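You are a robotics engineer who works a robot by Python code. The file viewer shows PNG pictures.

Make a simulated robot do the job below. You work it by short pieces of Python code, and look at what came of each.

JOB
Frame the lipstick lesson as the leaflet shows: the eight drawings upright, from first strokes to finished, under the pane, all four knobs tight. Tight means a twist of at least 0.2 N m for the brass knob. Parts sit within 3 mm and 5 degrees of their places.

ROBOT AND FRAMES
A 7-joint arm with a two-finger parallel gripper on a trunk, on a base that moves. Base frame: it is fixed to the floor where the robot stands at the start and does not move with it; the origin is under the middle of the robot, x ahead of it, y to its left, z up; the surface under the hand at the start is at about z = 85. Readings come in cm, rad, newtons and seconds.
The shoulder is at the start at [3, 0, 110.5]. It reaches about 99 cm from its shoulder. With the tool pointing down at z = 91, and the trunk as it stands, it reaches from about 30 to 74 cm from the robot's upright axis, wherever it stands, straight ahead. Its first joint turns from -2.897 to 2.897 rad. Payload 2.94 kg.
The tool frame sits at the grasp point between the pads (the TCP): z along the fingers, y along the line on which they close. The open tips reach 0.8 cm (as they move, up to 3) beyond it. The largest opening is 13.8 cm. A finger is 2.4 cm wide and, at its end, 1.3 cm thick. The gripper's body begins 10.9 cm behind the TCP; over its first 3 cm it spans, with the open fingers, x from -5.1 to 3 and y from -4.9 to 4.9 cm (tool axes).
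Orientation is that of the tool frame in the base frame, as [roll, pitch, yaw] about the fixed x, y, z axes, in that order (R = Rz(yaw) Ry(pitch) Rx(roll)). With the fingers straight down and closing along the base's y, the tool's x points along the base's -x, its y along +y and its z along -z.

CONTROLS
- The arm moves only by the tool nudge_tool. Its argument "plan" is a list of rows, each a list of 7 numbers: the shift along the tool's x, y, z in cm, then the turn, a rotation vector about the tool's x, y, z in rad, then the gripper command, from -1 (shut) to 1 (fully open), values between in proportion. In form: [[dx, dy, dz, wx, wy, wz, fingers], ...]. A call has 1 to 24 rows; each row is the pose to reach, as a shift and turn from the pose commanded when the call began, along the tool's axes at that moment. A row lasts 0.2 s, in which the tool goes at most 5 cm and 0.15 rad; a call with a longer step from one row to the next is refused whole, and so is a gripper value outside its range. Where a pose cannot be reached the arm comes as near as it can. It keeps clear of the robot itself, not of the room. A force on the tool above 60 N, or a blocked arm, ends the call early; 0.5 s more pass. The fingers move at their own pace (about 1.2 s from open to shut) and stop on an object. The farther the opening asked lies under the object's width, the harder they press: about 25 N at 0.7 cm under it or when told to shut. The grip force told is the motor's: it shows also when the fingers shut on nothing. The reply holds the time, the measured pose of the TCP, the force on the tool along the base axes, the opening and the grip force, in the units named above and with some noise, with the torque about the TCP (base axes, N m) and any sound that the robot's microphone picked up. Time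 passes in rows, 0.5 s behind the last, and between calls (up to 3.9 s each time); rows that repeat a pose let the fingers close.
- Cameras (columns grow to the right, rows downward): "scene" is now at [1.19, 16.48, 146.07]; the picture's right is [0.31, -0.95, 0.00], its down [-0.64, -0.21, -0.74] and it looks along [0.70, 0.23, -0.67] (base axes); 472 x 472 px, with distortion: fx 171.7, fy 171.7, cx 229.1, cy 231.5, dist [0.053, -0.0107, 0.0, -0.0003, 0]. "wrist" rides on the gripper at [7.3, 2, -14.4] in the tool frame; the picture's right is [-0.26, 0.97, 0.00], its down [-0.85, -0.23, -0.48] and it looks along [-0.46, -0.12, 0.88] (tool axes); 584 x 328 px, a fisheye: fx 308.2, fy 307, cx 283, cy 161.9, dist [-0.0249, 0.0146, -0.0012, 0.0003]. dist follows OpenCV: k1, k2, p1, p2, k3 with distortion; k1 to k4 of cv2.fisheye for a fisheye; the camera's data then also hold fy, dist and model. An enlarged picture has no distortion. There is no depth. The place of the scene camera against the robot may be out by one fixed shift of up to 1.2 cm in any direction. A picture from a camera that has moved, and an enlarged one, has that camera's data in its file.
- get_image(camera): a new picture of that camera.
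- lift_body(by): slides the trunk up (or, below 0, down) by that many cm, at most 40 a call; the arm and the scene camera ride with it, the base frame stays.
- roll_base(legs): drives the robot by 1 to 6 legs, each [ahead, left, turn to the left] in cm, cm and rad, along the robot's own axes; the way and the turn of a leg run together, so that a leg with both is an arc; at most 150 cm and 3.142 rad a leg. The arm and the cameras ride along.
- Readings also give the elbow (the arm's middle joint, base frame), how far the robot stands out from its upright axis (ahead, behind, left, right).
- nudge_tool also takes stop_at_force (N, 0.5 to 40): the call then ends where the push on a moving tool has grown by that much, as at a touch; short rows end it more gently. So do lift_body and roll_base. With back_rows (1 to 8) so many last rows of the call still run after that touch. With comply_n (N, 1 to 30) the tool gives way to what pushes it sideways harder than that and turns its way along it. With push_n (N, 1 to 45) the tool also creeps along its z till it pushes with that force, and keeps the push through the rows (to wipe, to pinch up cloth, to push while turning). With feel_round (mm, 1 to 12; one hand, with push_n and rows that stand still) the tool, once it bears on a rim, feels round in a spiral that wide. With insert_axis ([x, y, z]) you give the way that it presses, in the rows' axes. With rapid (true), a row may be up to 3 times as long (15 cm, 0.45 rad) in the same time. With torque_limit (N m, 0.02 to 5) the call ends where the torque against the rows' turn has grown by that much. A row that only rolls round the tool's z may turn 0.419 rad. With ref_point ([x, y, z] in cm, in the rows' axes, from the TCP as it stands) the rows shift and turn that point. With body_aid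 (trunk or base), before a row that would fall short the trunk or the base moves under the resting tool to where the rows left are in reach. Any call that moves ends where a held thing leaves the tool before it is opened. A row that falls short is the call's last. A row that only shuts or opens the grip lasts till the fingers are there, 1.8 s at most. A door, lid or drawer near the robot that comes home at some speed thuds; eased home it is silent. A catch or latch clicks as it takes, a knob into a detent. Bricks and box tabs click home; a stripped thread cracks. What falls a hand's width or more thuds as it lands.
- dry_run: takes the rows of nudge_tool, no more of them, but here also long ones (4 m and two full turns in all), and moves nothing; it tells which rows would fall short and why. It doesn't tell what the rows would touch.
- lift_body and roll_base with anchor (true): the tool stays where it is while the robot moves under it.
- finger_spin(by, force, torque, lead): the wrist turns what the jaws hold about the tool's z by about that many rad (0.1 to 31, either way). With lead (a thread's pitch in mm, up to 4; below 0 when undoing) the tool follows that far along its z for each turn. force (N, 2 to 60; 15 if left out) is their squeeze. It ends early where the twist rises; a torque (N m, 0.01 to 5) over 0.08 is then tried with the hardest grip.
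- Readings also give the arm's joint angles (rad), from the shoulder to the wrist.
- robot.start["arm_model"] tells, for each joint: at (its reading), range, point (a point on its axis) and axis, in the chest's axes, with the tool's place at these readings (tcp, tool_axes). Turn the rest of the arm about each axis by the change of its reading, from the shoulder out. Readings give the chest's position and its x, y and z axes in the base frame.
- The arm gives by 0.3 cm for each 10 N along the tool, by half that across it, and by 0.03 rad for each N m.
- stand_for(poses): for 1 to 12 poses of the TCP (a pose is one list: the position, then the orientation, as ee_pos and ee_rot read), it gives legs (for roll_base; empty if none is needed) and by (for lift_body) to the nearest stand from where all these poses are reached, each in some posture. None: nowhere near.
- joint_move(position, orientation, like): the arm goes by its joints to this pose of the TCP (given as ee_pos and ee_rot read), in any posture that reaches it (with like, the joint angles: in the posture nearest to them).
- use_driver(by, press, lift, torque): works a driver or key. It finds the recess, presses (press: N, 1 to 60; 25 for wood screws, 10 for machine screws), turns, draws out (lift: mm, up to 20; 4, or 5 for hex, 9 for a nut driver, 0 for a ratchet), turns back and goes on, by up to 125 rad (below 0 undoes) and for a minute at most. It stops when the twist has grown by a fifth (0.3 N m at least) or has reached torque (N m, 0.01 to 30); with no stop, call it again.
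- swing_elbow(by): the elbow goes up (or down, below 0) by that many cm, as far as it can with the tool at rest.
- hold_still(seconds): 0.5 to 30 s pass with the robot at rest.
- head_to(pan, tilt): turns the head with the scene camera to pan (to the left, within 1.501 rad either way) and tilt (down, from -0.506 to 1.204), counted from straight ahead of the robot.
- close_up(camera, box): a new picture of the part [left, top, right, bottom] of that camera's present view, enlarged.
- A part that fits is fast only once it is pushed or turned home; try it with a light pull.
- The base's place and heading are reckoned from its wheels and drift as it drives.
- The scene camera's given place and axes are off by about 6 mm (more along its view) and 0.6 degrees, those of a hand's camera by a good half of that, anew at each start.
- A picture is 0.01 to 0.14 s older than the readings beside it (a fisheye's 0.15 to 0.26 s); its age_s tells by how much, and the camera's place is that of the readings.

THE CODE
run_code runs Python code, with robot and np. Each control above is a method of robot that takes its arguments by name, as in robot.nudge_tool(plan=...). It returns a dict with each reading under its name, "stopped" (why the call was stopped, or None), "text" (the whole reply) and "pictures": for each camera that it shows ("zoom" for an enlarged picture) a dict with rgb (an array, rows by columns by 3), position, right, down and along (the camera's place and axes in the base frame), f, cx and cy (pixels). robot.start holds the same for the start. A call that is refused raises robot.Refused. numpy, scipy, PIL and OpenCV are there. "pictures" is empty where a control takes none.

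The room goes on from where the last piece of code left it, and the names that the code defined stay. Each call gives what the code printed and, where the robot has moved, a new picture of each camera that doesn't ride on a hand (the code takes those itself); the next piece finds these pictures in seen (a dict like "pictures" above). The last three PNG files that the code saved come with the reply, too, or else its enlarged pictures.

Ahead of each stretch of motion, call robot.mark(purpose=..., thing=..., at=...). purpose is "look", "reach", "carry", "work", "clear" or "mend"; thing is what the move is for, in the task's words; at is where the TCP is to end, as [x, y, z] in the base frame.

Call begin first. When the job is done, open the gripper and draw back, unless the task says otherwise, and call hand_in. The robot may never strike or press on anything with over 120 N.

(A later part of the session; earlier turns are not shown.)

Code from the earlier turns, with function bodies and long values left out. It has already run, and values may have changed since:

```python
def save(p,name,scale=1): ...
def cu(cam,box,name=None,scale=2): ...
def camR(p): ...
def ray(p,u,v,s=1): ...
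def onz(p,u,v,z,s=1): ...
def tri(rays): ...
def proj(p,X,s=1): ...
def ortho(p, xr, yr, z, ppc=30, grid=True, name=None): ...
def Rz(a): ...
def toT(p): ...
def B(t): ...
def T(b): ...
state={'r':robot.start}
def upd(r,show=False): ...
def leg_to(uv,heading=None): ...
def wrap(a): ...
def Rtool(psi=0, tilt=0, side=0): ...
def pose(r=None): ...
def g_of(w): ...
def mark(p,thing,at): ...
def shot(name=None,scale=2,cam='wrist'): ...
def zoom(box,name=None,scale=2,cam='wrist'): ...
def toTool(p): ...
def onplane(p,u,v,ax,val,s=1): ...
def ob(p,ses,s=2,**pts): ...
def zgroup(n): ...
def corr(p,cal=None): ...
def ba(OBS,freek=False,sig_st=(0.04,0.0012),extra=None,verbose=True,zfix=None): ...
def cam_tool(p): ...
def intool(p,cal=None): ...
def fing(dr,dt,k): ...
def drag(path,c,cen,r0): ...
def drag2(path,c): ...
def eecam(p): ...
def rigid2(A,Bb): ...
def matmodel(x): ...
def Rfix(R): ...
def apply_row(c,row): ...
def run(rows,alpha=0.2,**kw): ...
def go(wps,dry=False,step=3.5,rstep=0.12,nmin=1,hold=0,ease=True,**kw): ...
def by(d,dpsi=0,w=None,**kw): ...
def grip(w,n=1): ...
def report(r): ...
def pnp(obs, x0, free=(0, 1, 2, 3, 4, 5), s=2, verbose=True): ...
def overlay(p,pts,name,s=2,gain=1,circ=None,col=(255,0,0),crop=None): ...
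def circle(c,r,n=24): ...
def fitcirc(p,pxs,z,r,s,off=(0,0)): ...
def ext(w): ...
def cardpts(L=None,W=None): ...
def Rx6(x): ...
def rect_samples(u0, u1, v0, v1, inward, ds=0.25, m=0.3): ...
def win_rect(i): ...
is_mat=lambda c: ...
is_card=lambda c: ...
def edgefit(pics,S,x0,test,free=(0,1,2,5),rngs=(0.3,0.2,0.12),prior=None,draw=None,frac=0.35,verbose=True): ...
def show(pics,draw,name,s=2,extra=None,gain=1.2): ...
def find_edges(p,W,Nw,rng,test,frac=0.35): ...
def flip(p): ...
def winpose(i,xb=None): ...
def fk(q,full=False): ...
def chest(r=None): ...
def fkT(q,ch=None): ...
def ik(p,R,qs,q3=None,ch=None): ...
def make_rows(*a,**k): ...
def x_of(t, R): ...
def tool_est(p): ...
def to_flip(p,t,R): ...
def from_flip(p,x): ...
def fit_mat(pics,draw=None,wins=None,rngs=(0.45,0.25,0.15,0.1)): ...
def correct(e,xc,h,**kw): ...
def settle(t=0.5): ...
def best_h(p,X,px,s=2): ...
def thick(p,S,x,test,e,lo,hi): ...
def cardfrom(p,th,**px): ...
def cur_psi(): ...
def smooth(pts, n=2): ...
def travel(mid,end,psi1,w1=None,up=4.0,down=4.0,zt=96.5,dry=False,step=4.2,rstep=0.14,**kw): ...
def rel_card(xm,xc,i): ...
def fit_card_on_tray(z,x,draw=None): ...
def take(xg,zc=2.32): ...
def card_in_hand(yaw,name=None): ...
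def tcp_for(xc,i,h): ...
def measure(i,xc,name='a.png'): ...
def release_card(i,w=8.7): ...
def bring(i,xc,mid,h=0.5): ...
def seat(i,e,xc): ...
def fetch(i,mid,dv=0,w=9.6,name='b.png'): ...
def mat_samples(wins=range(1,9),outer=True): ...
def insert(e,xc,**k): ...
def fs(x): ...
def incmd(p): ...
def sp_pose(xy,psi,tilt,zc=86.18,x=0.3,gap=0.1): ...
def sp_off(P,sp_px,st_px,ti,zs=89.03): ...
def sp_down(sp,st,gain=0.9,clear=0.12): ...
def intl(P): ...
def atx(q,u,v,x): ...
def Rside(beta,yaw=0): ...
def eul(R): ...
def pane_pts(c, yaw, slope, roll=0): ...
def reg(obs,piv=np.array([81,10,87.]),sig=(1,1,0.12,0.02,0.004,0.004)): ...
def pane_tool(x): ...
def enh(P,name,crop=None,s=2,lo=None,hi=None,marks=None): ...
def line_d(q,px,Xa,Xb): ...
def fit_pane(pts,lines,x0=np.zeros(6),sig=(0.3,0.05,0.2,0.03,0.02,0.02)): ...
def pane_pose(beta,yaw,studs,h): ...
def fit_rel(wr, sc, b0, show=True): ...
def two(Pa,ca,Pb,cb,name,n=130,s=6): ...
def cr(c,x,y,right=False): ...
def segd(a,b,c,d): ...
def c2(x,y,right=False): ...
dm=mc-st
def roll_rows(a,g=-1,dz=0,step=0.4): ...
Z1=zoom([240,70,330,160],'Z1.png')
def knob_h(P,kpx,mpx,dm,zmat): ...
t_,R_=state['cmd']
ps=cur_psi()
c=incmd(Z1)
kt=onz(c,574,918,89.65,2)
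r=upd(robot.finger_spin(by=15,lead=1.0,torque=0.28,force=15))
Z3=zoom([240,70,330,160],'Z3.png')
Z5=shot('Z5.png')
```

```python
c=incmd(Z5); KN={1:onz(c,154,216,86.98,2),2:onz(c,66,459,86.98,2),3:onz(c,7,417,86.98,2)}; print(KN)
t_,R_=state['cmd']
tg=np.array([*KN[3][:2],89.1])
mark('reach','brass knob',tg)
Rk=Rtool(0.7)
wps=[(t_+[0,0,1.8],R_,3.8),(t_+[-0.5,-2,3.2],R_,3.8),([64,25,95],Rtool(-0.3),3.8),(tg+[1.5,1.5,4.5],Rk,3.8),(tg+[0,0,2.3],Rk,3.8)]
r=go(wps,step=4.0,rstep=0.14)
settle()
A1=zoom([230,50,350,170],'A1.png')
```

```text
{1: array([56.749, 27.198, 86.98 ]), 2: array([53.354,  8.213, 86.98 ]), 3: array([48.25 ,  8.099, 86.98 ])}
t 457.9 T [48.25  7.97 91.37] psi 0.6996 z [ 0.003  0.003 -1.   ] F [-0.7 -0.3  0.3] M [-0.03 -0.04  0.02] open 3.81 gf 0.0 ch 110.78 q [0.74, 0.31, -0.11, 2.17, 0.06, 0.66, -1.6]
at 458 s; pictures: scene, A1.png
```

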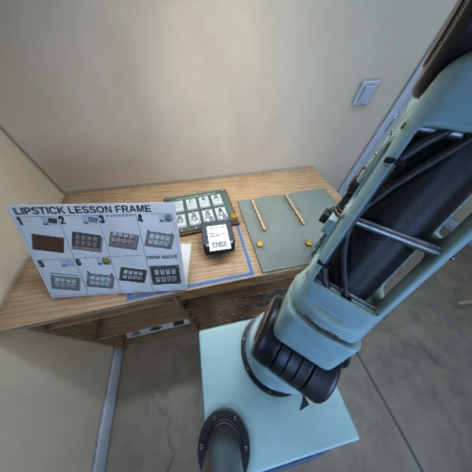

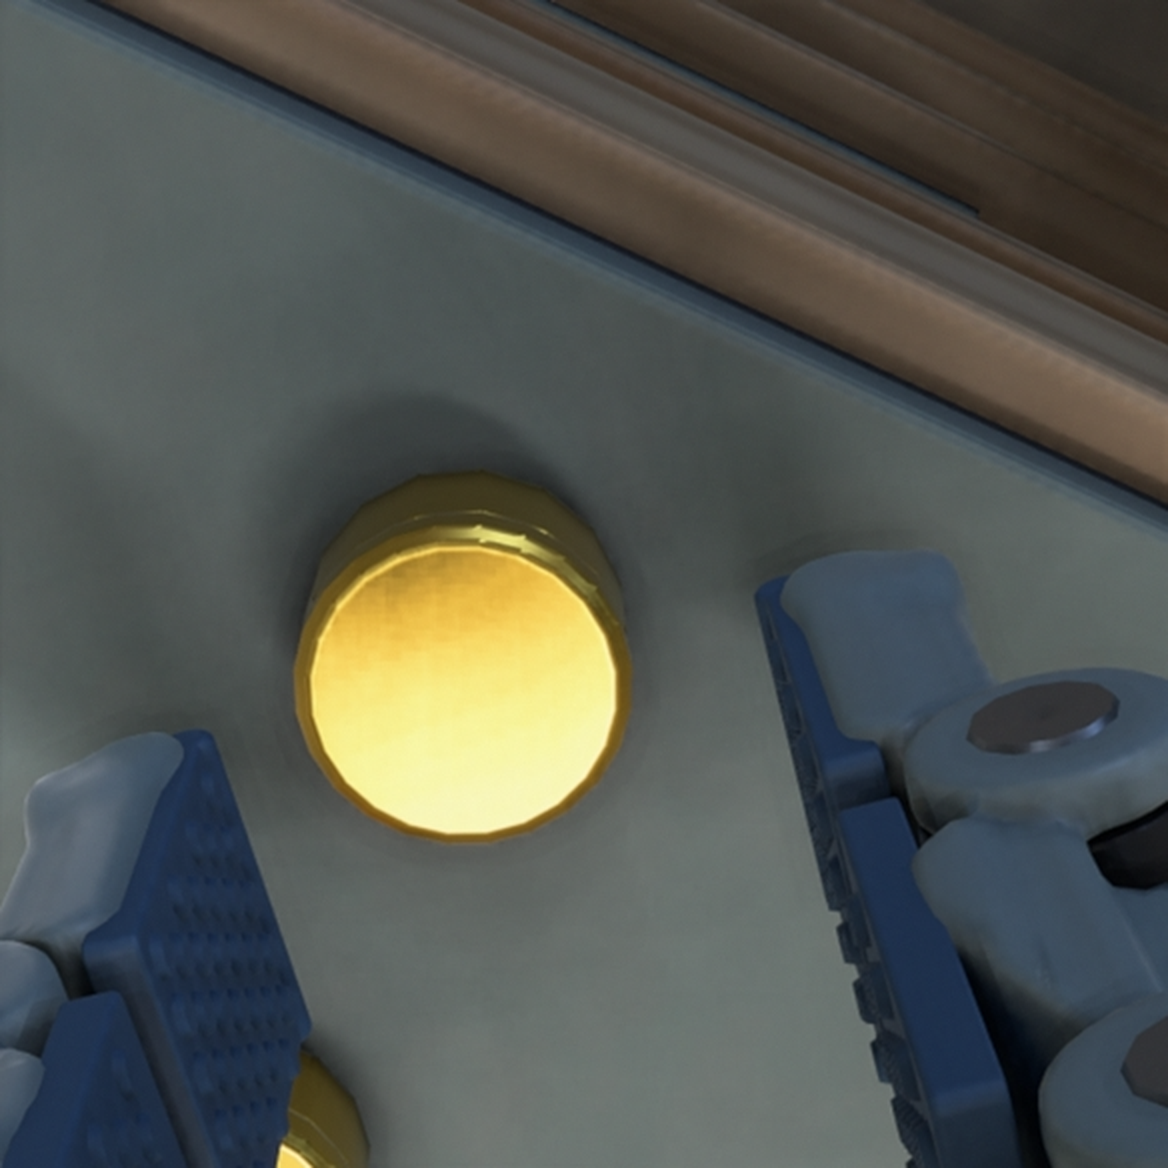

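```python
def pick_knob(P,px,Rk,name):
    c=incmd(P); top=onz(c,*px,86.99,2); print(top)
    tg=np.array([top[0],top[1],89.06])
    r=go([(tg+[0,0,1.4],Rk,3.5),(tg,Rk,3.1)],step=0.5,stop_at_force=3)
    r=grip(0); settle()
    return zoom([258,100,318,160],name)
A2=pick_knob(A1,(464,690),Rk,'A2.png')
```

```text
[48.079  7.508 86.99 ]
t 460.1 T [48.23  7.38 89.09] psi 0.6996 z [ 0.003 -0.004 -1.   ] F [ 0.8 -0.2 -1.2] M [0.02 0.03 0.  ] open 3.12 gf 0.2 ch 110.77 q [0.74, 0.37, -0.11, 2.18, 0.06, 0.59, -1.6] 
t 460.9 T [48.22  7.38 89.09] psi 0.6996 z [ 0.003 -0.004 -1.   ] F [-0.  -0.1 -0.3] M [ 0.01 -0.    0.  ] open 2.47 gf 24.9 ch 110.77 q [0.74, 0.37, -0.11, 2.18, 0.06, 0.59, -1.6] 
   > mean force: [0.14, -0.33, -0.36]
at 461 s; pictures: scene, A2.png
```

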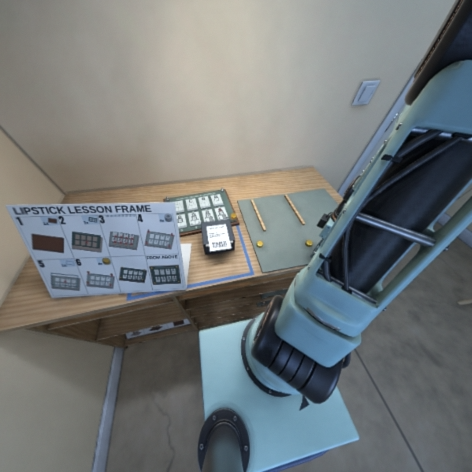

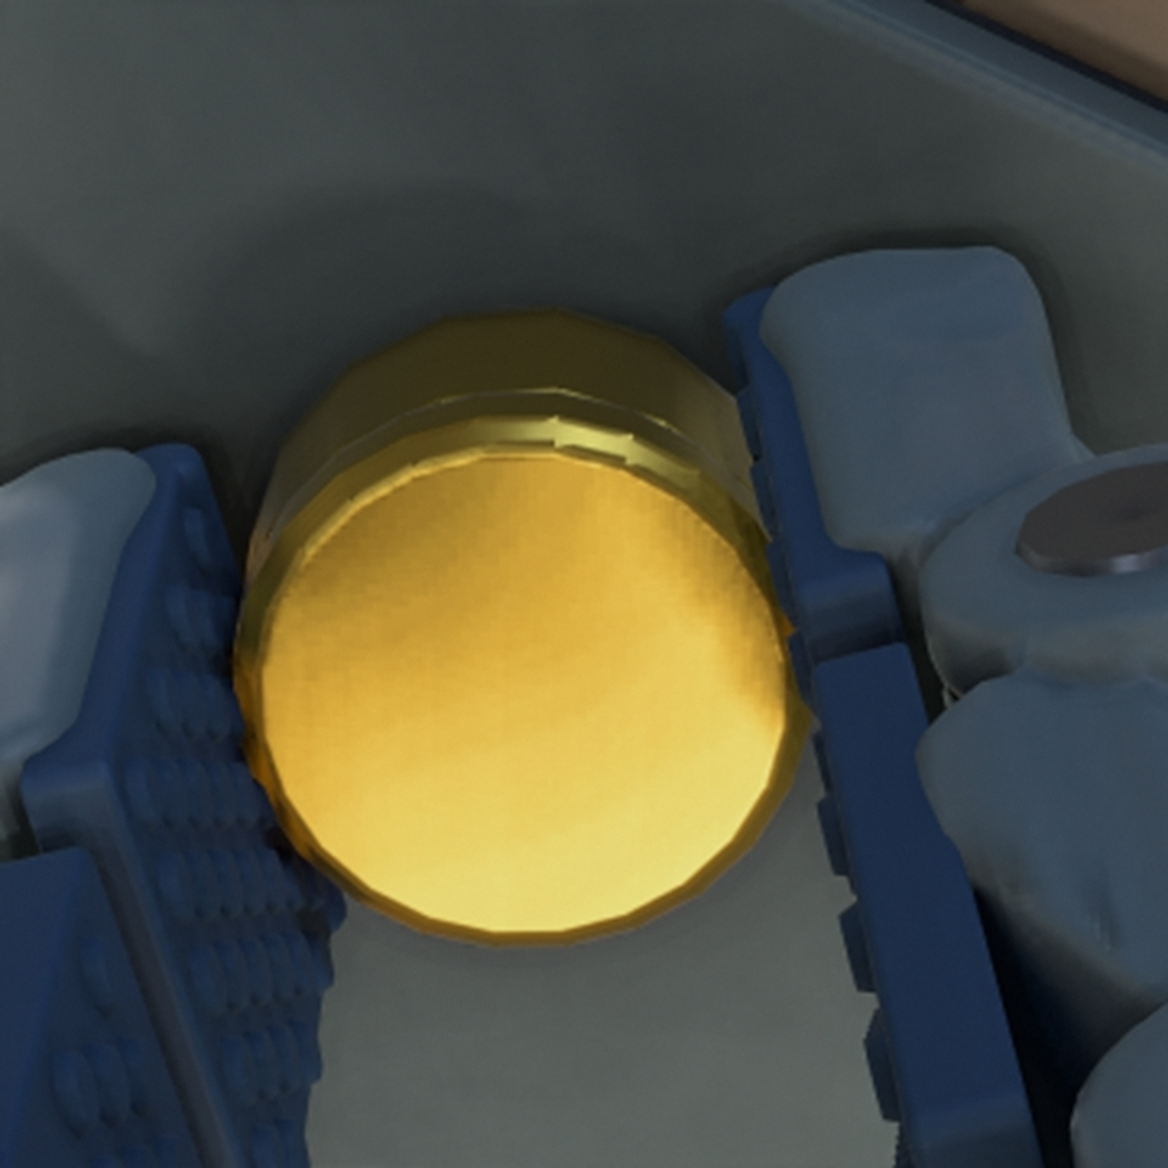

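```python
c=incmd(A2); t_,R_=state['cmd']; top=onz(c,523,694,86.99,2); ti=R_.T@(top-t_); print(ti)
Rb=Rtool(2.6); st=np.array([91.9,36.15,88.95])
hov=st+[-1.2,0.3,1.4+2.2]-Rb@ti
mark('carry','brass knob',st+[0,0,1.0]-Rb@ti)
wps=[(t_+[0,0,1.0],R_),(t_+[1.5,1,3.6],R_),([70,22.5,94.2],Rtool(1.65)),(hov+[-2,-1.3,0.2],Rtool(2.55)),(hov,Rb)]
rr=go(wps+[(st+[0,0,2]-Rb@ti,Rb),(st+[0,0,0.6]-Rb@ti,Rb)],dry=True,step=8,rstep=0.3); assert 'every row' in rr['text']
r=go(wps,step=2.5,rstep=0.13)
settle()
A3=zoom([240,70,330,160],'A3.png'); A3f=shot('A3f.png')
```

```text
[ 0.02  -0.014  2.077]
9 every row is in reach
t 466.6 T [90.79 36.4  94.62] psi 2.6006 z [ 0.004 -0.001 -1.   ] F [-0.4 -0.6 -0.1] M [ 0.02 -0.05 -0.02] open 2.47 gf 24.8 ch 110.78 q [0.12, 1.09, 0.38, 0.7, -0.34, 1.39, -2.48]
at 467 s; pictures: scene, A3.png, A3f.png
```

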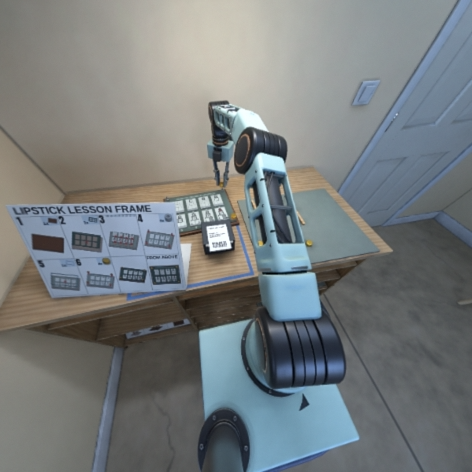

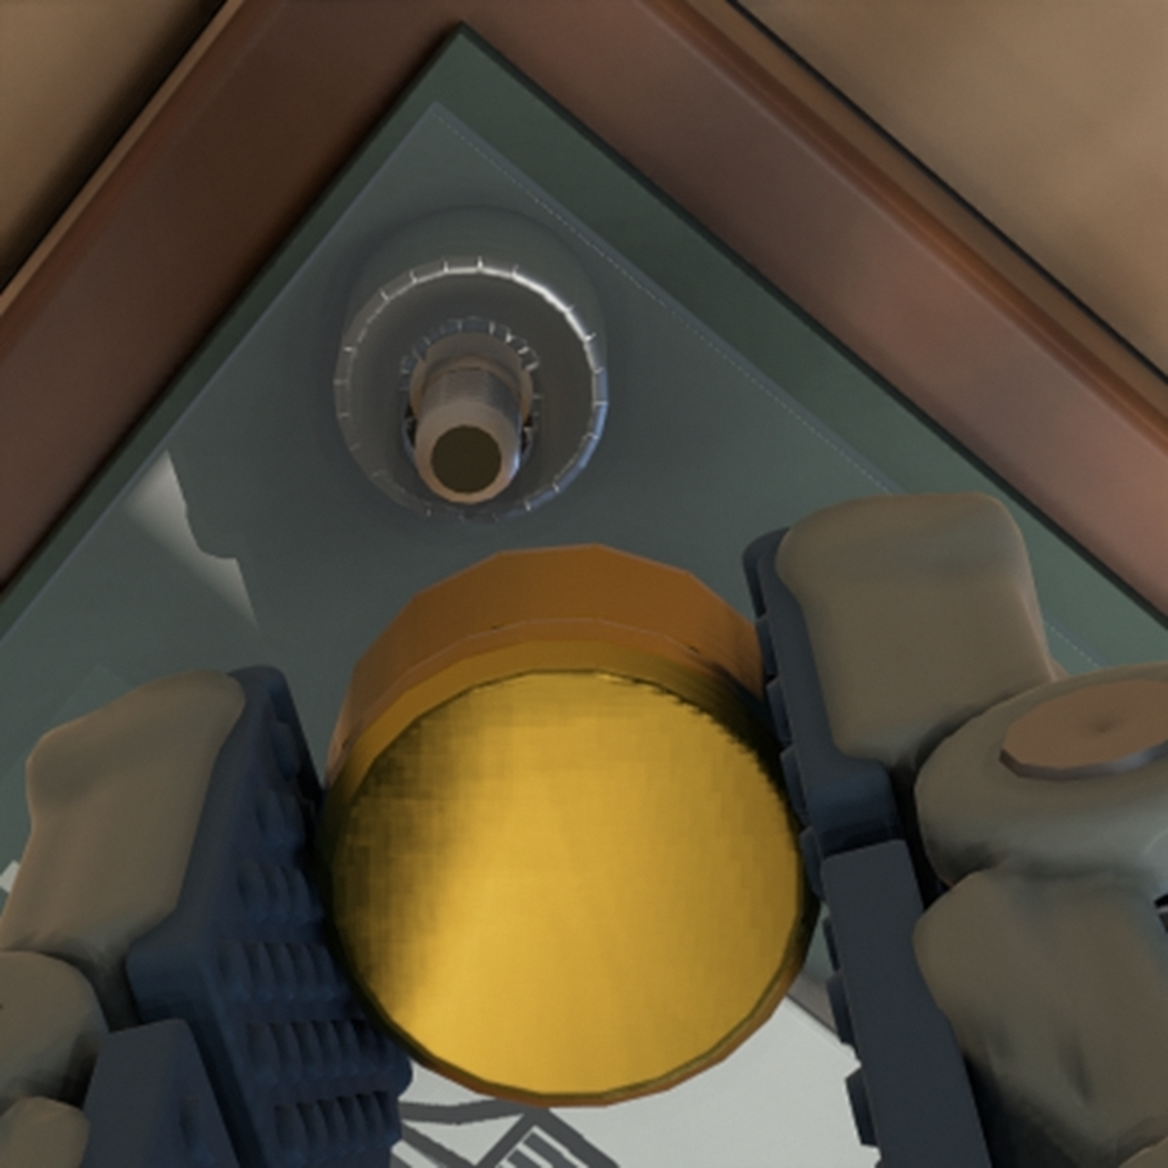

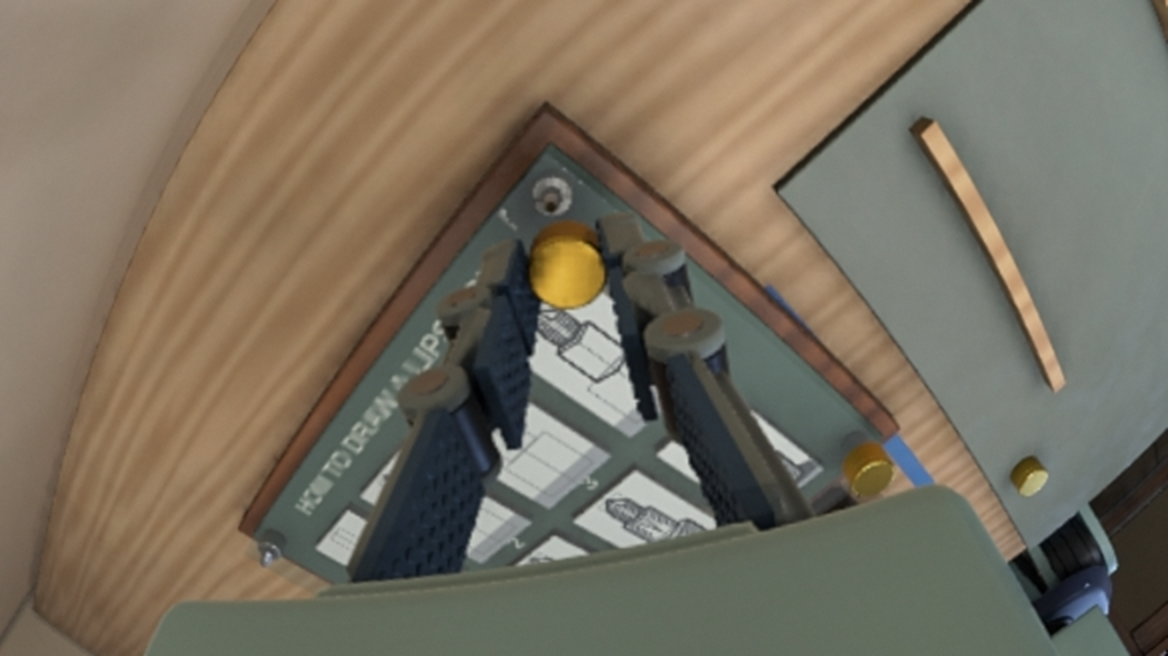

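```python
def over_stud(P,kpx,spx,mpx,zs=89.0,gap=0.3):
    global ti,st,dm
    c=incmd(P); t_,R_=state['cmd']
    kn=onz(c,*kpx,(t_+R_@ti)[2],2); ti=R_.T@(kn-t_)
    st=onz(c,*spx,zs,2); dm=onz(c,*mpx,zs-2.33,2)-st; print('ti',ti,'stud',st,'mat corner',dm)
    tg=st+[0,0,1.4+gap]-R_@ti
    r=go([(tg+[0,0,0.7],R_),(tg,R_)],step=0.8); settle()
    Q=zoom([240,70,330,160],None); c=incmd(Q); t_,R_=state['cmd']
    overlay(c,[circle(t_+R_@ti,1.13,40),circle(st-[0,0,2.33],0.8,40),[st+dm]],'o.png',gain=1.3); print(proj(c,st+dm,2)); return Q
A4=over_stud(A3,(567,884),(465,459),(462,28))
```

```text
ti [ 0.018 -0.015  2.077] stud [91.833 36.108 89.   ] mat corner [ 1.329 -1.313 -2.33 ]
t 468.2 T [91.78 36.09 92.77] psi 2.6006 z [ 0.004 -0.001 -1.   ] F [ 0.5 -1.2  0.3] M [ 0.01 -0.01 -0.03] open 2.47 gf 24.6 ch 110.78 q [0.11, 1.16, 0.37, 0.6, -0.35, 1.41, -2.5] 
[[557.764 283.32 ]]
at 469 s; pictures: scene, o.png
```

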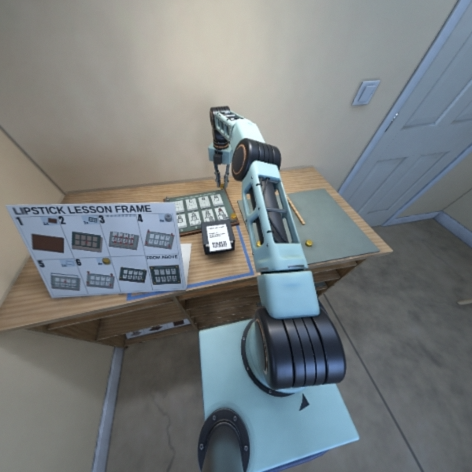

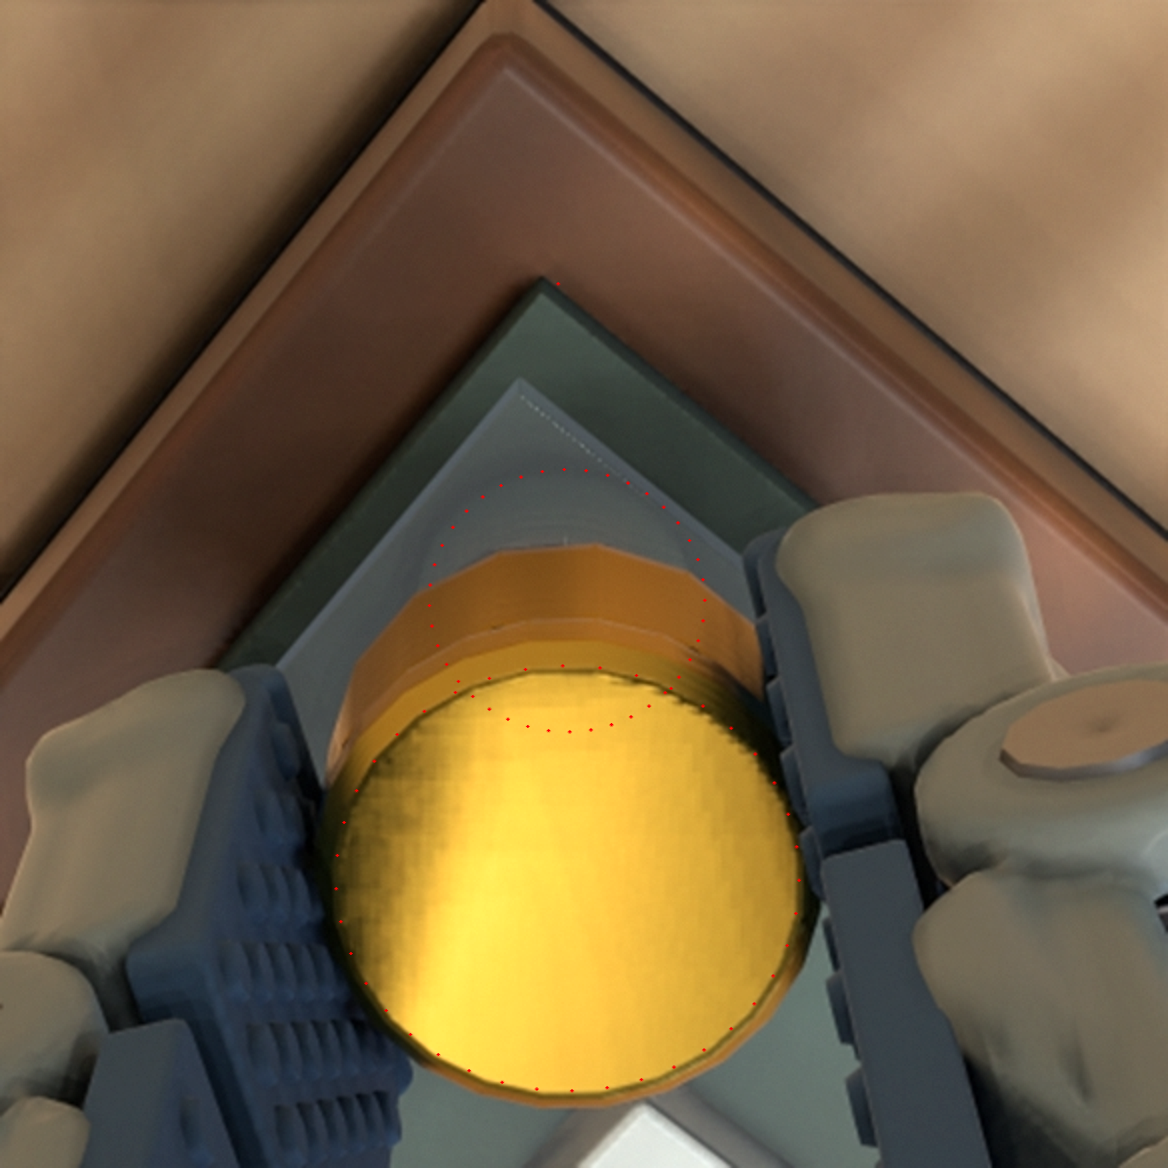

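```python
def seat_knob(Q,mpx,zs=89.0):
    c=incmd(Q); t_,R_=state['cmd']
    s2=onz(c,*mpx,zs-2.33,2)-dm; d=s2-(t_+R_@(ti+[-0.02,0,0])); d[2]=0; print('correct',d)
    d*=0.85
    r=go([(t_+d+[0,0,-0.08],R_),(t_+d+[0,0,-1.0],R_)],step=0.13,ease=False,stop_at_force=2.5)
    print('sank',t_[2]-state['cmd'][0][2]); return r
r=seat_knob(A4,(541,290))
```

```text
correct [0.062 0.086 0.   ]
t 470.7 T [91.97 36.25 92.17] psi 2.6006 z [ 0.003 -0.    -1.   ] F [-1.1  0.2 -2.3] M [ 0.06 -0.03  0.01] open 2.47 gf 24.9 ch 110.77 q [0.11, 1.17, 0.37, 0.6, -0.35, 1.4, -2.5] STOP
   > stopped in row 8: the force on the tool changed by as much as was asked; the commanded pose now lies on the row's line, as far along as the tool got
sank 0.5368124109362356
at 471 s; pictures: scene
```

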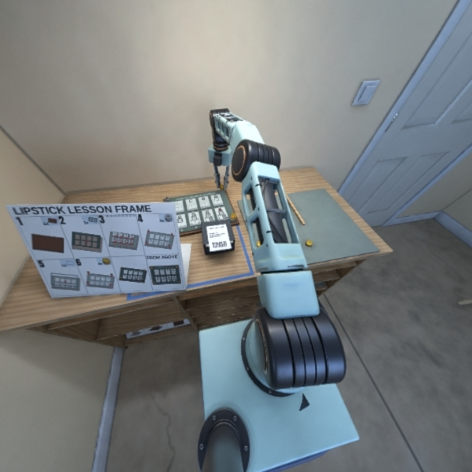

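```python
mark('work','brass knob',state['cmd'][0]-[0,0,0.5])
r=run(roll_rows(5.4),push_n=2.5,torque_limit=0.3)
r=settle(); report(r)
A5=zoom([240,70,330,160],'A5.png')
```

```text
t 474.3 T [91.91 36.16 91.86] psi -2.8026 z [ 0.001 -0.001 -1.   ] F [ 0.1 -2.3  2.1] M [-0.05  0.03  0.01] open 2.47 gf 24.9 ch 110.78 q [-0.1, 1.18, -0.36, 0.59, 0.33, 1.4, 2.7] 
t 474.8 T [91.92 36.17 91.86] psi -2.8046 z [ 0.001 -0.001 -1.   ] F [ 0.1 -2.   1.8] M [-0.03 -0.    0.04] open 2.47 gf 25.2 ch 110.78 q [-0.1, 1.18, -0.36, 0.59, 0.33, 1.4, 2.7] 
   > mean force: [0.86, -2.3, 2.24]
at 475 s; pictures: scene, A5.png
```

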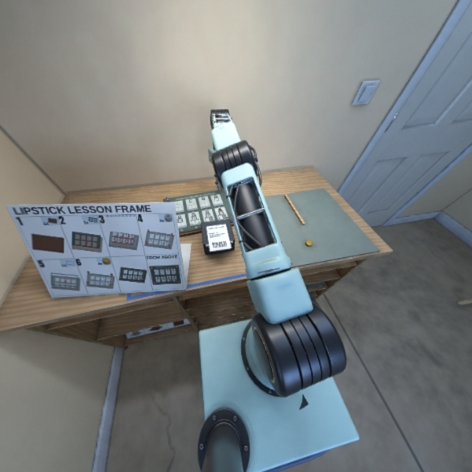

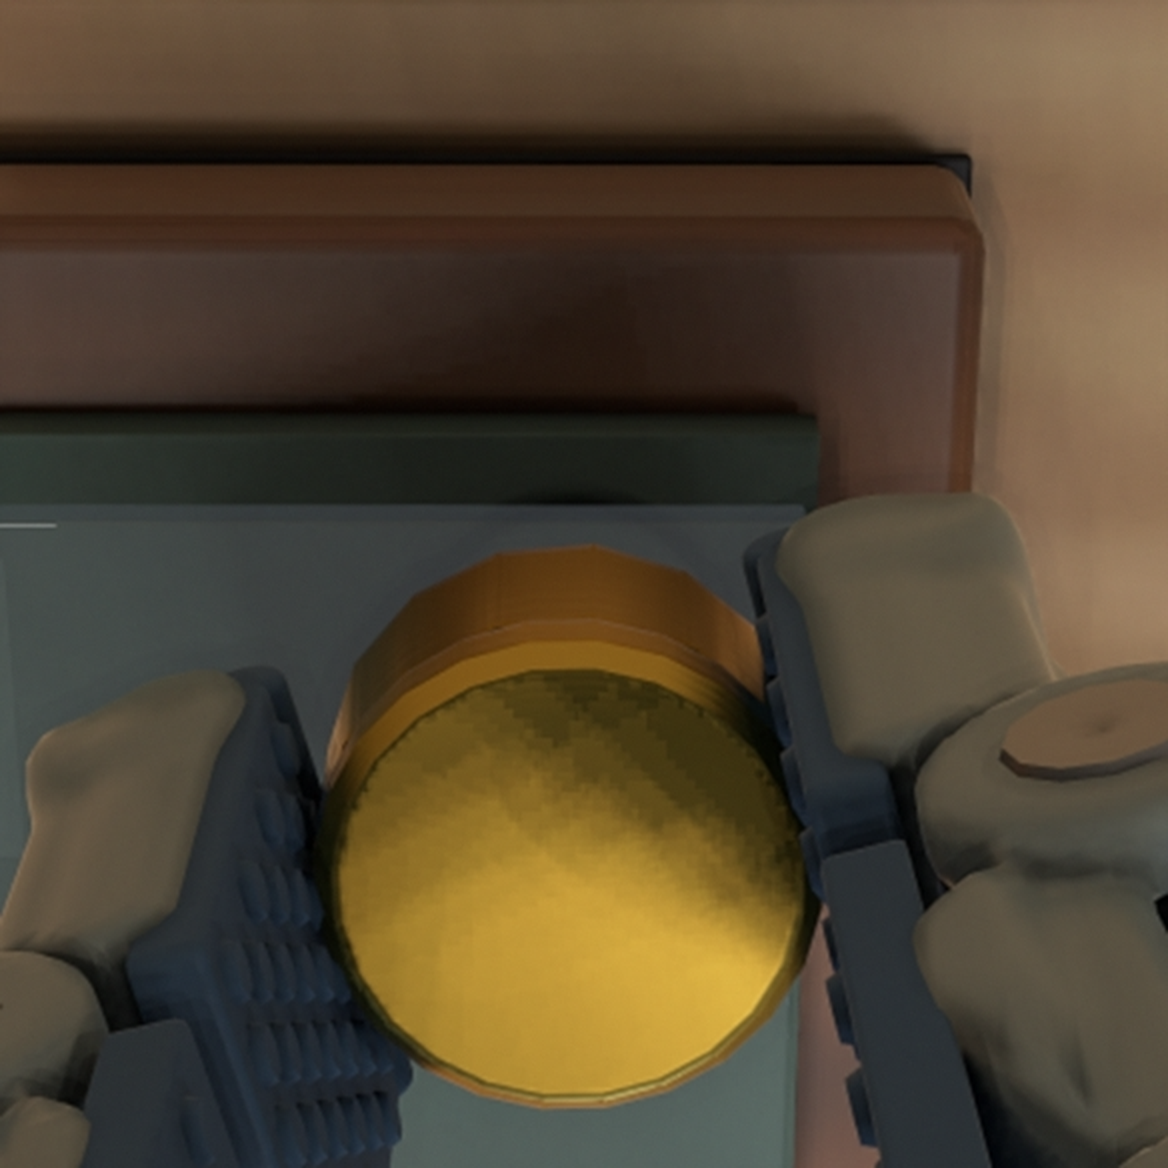

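```python
def spin(by,lead=1.0,torque=0.28):
    r=upd(robot.finger_spin(by=by,lead=lead,torque=torque,force=15))
    state['cmd']=pose(); state['g']=g_of(r['opening']); report(r); return r
r=spin(31)
A6=zoom([240,70,330,160],'A6.png')
```

```text
t 538.1 T [91.94 36.07 91.59] psi -2.8165 z [ 0.009  0.012 -1.   ] F [ 0.1  0.1 -1.1] M [0.04 0.01 0.  ] open 3.76 gf 0.0 ch 110.77 q [-0.1, 1.17, -0.34, 0.62, 0.33, 1.38, 2.71] 
   > mean force: [0.33, -0.08, 0.26]
   > fingers rolled: 18.85
   > strokes: 7
at 538 s; pictures: scene, A6.png
```

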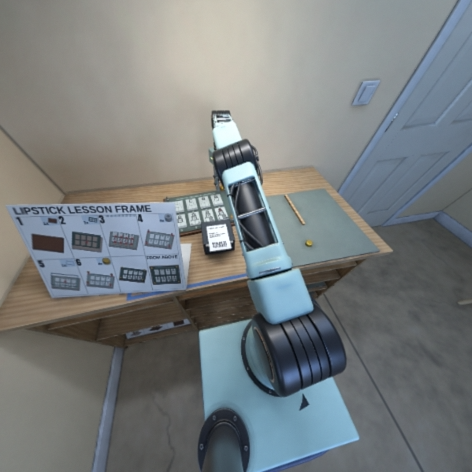

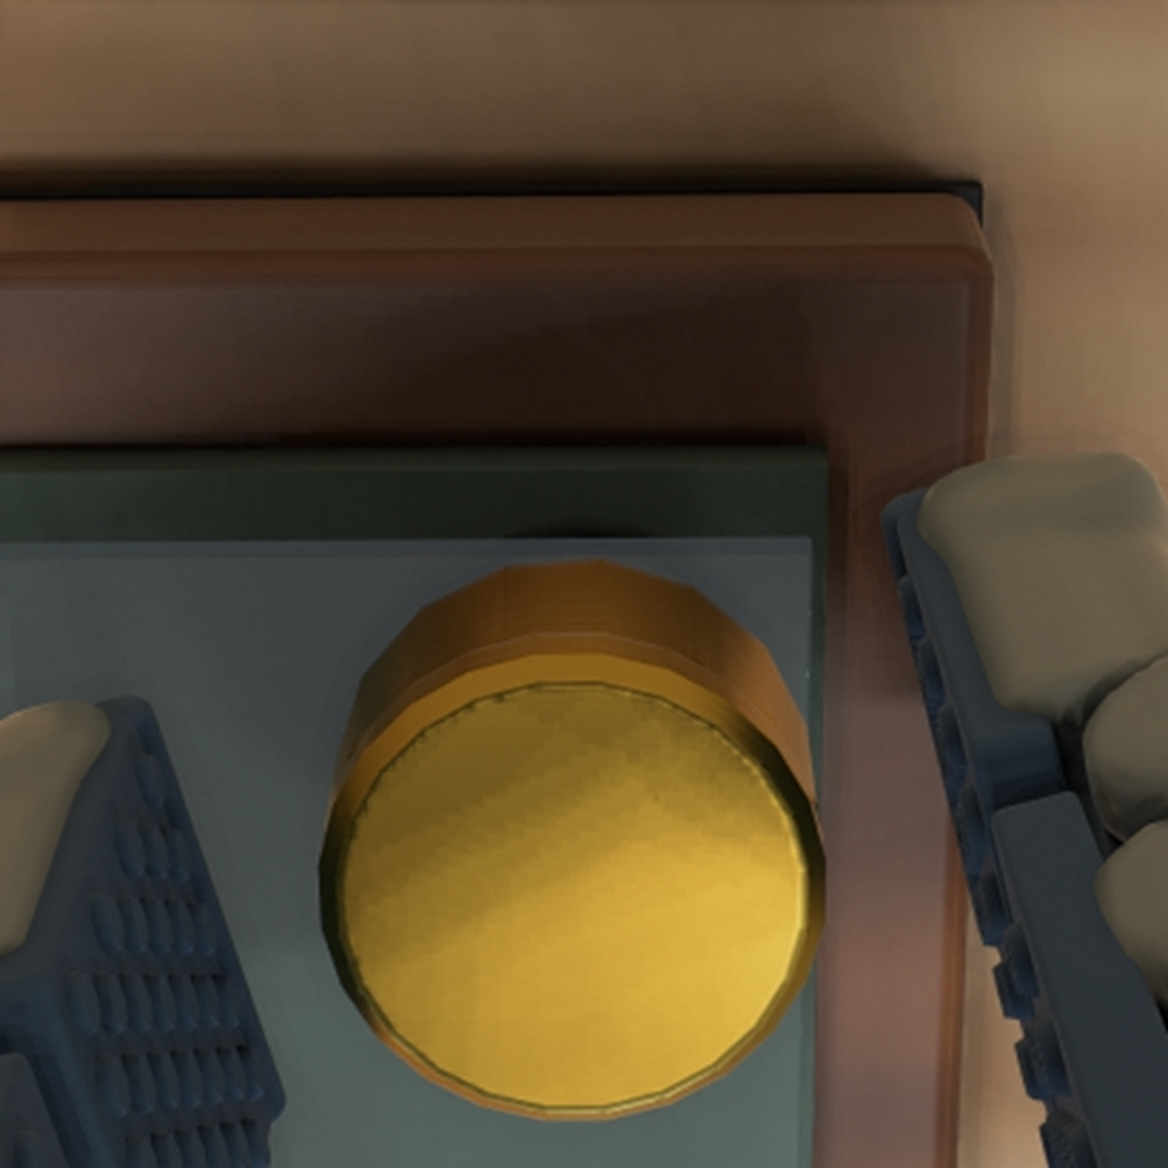

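```python
def recentre(P,kpx,up=0.15):
    t_,R_=state['cmd']; ps=cur_psi(); kt=onz(incmd(P),*kpx,89.62,2); print(kt,t_)
    return go([([kt[0],kt[1],t_[2]+up],Rtool(ps),3.4)],nmin=2)
recentre(A6,(573,897))
r=spin(15)
settle()
A7=zoom([240,70,330,160],'A7.png')
```

```text
[91.945 36.081 89.62 ] [91.935 36.068 91.59 ]
t 538.8 T [91.9  36.06 91.83] psi -2.8186 z [-0.001 -0.002 -1.   ] F [-0.5 -1.6 -0.7] M [-0.01  0.01 -0.03] open 3.36 gf 0.0 ch 110.78 q [-0.1, 1.19, -0.35, 0.58, 0.32, 1.41, 2.72] 
t 577.2 T [91.85 36.19 91.71] psi -0.9386 z [-0.     0.001 -1.   ] F [ 0.6 -0.2  0.5] M [-0.04 -0.02  0.  ] open 3.77 gf 0.1 ch 110.77 q [-0.03, 1.17, -0.1, 0.58, 0.09, 1.4, 0.91] STOP
   > mean force: [-0.04, -0.03, 0.05]
   > fingers rolled: 3.194
   > strokes: 5
   > stopped: the twist at the wrist rose to the torque asked for
at 578 s; pictures: scene, A7.png
```

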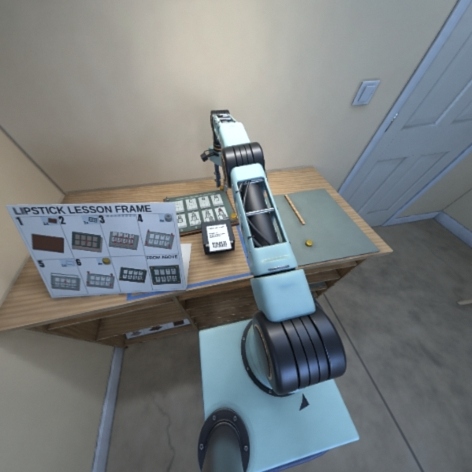

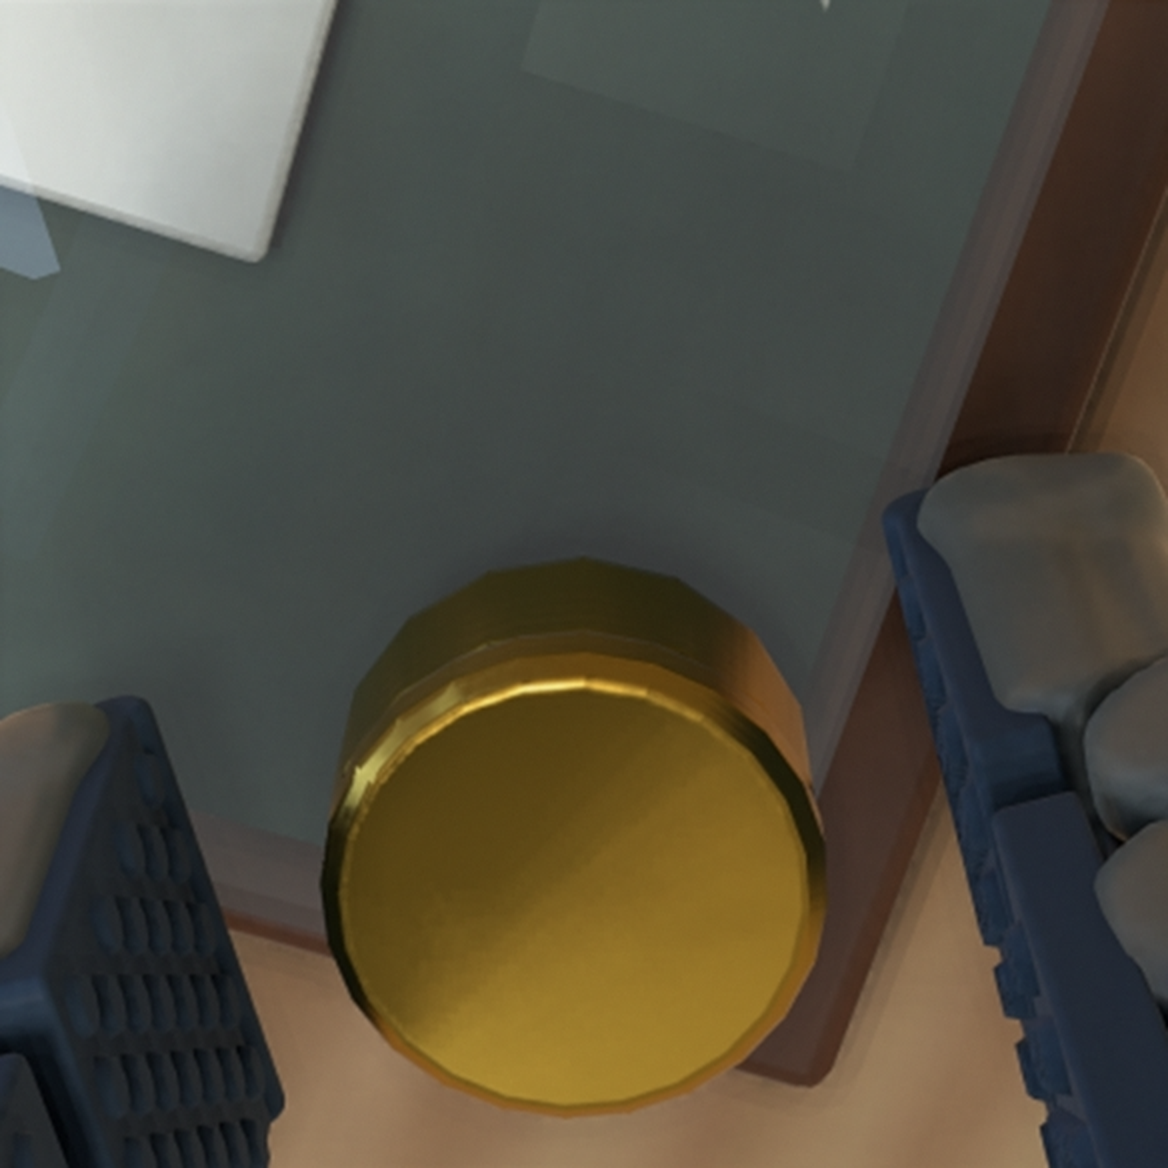

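```python
import inspect
print(state.keys())
shot('s.png',cam='scene')
```

```text
dict_keys(['r', 'g', 'cmd'])
at 578 s; pictures: s.png
```

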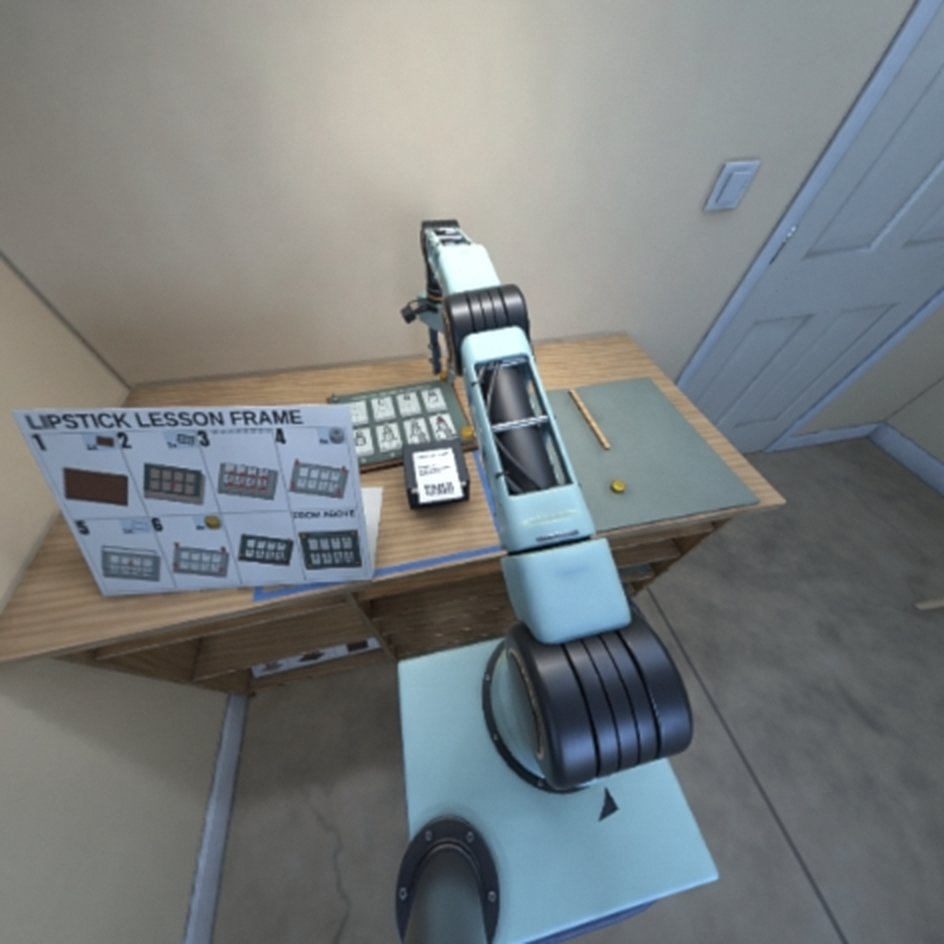

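```python
print(Rk.round(3), np.arctan2(-Rk[1,0],-Rk[0,0]))
print(state['cmd'][0], cur_psi(), state['r']['text'])
print(ti, dm)
```

```text
[[-0.765 -0.644  0.   ]
 [-0.644  0.765  0.   ]
 [ 0.     0.    -1.   ]] 0.7
[91.849 36.191 91.71 ] -0.9385932462433535 time_s: 577.8
ee_pos: [76.18, 62.79, 91.71]
ee_rot: [-3.141, -0.001, 2.517]
ft_force: [-1.0, 0.1, -0.1]
mean force: [0.06, 0.11, -0.22]
ft_torque: [-0.01, 0.0, 0.0]
opening: 3.77
gripper_force: 0.1
joint angles: [-0.028, 1.171, -0.099, 0.579, 0.094, 1.396, 0.908]
elbow: [42.81, 52.37, 121.45]
trunk travel left (down, up): [-32.9, 12.5]
robot x, y, heading: [7.38, 40.55, 0.314]
stands out: [78.1, 28.3, 28.3, 28.3]
chest position: [7.19, 40.47, 110.77]
chest axes: [[0.9521, 0.3058, 0.0], [-0.3058, 0.9521, 0.0], [0.0, 0.0, 1.0]]
head pan, tilt: [-0.199, 0.899]
[ 0.018 -0.015  2.077] [ 1.329 -1.313 -2.33 ]
at 578 s; pictures: none, as the robot has not moved
```

```python
Rk=Rtool(0.7)
p0=state['cmd'][0]
hv=np.array([53.2,7.7,91.4])
wps=[(p0+[0,0,2.2],Rtool(-0.94),3.8),(p0+[-3,-2,4.0],Rtool(-0.8),3.8),(hv+[3,2,3.5],Rtool(0.6),3.8),(hv,Rk,3.8)]
go(wps,dry=True,step=4,rstep=0.13)
mark('reach','brass knob',[53.2,7.7,89.06])
r=go(wps,step=4,rstep=0.13); settle()
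P=zoom([230,50,350,170],'k.png')
```

```text
15 every row is in reach
t 581.3 T [53.19  7.76 91.53] psi 0.7016 z [-0.005  0.001 -1.   ] F [-0.8 -0.5  0.1] M [0.02 0.03 0.03] open 3.77 gf 0.1 ch 110.78 q [0.85, 0.39, 0.12, 2.05, -0.07, 0.72, -1.39]
at 582 s; pictures: scene, k.png
```

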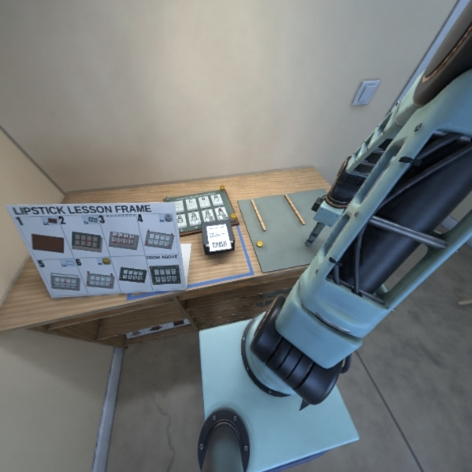

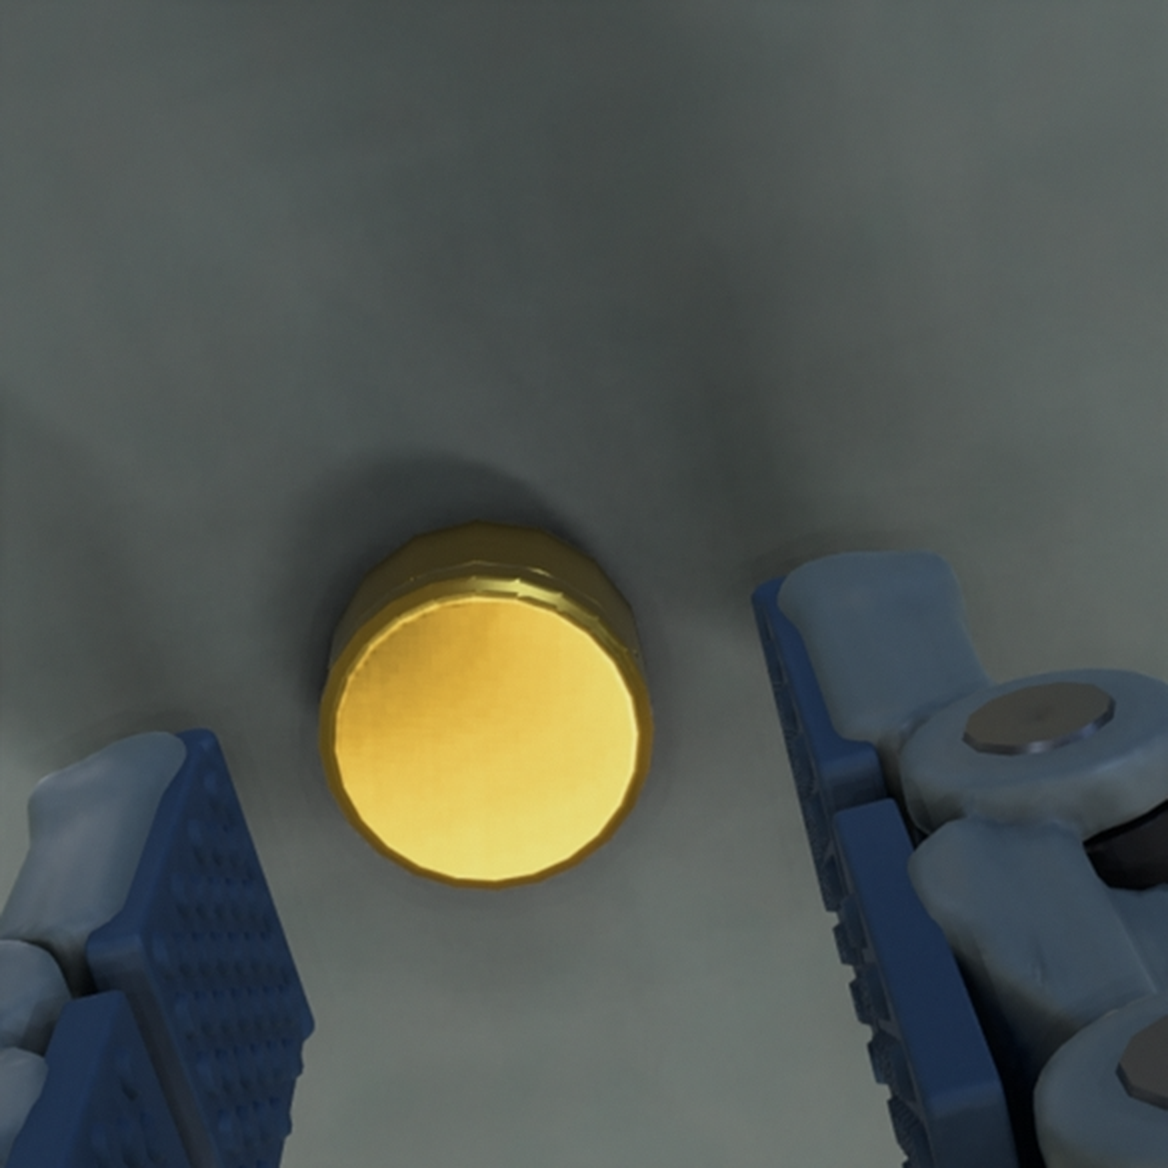

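```python
P=pick_knob(P,(487,739),Rk,'k.png')
```

```text
[53.308  7.463 86.99 ]
t 583.7 T [53.37  7.49 89.19] psi 0.7026 z [-0.003  0.002 -1.   ] F [0.2 0.5 0.4] M [0.04 0.01 0.  ] open 3.21 gf 0.2 ch 110.77 q [0.84, 0.44, 0.11, 2.05, -0.08, 0.66, -1.38] 
t 584.3 T [53.37  7.49 89.2 ] psi 0.7026 z [-0.003  0.002 -1.   ] F [0.8 0.4 0.3] M [ 0.03 -0.02  0.02] open 2.42 gf 24.9 ch 110.77 q [0.84, 0.44, 0.11, 2.05, -0.08, 0.66, -1.38] 
   > mean force: [0.14, -0.03, -0.08]
at 585 s; pictures: scene, k.png
```

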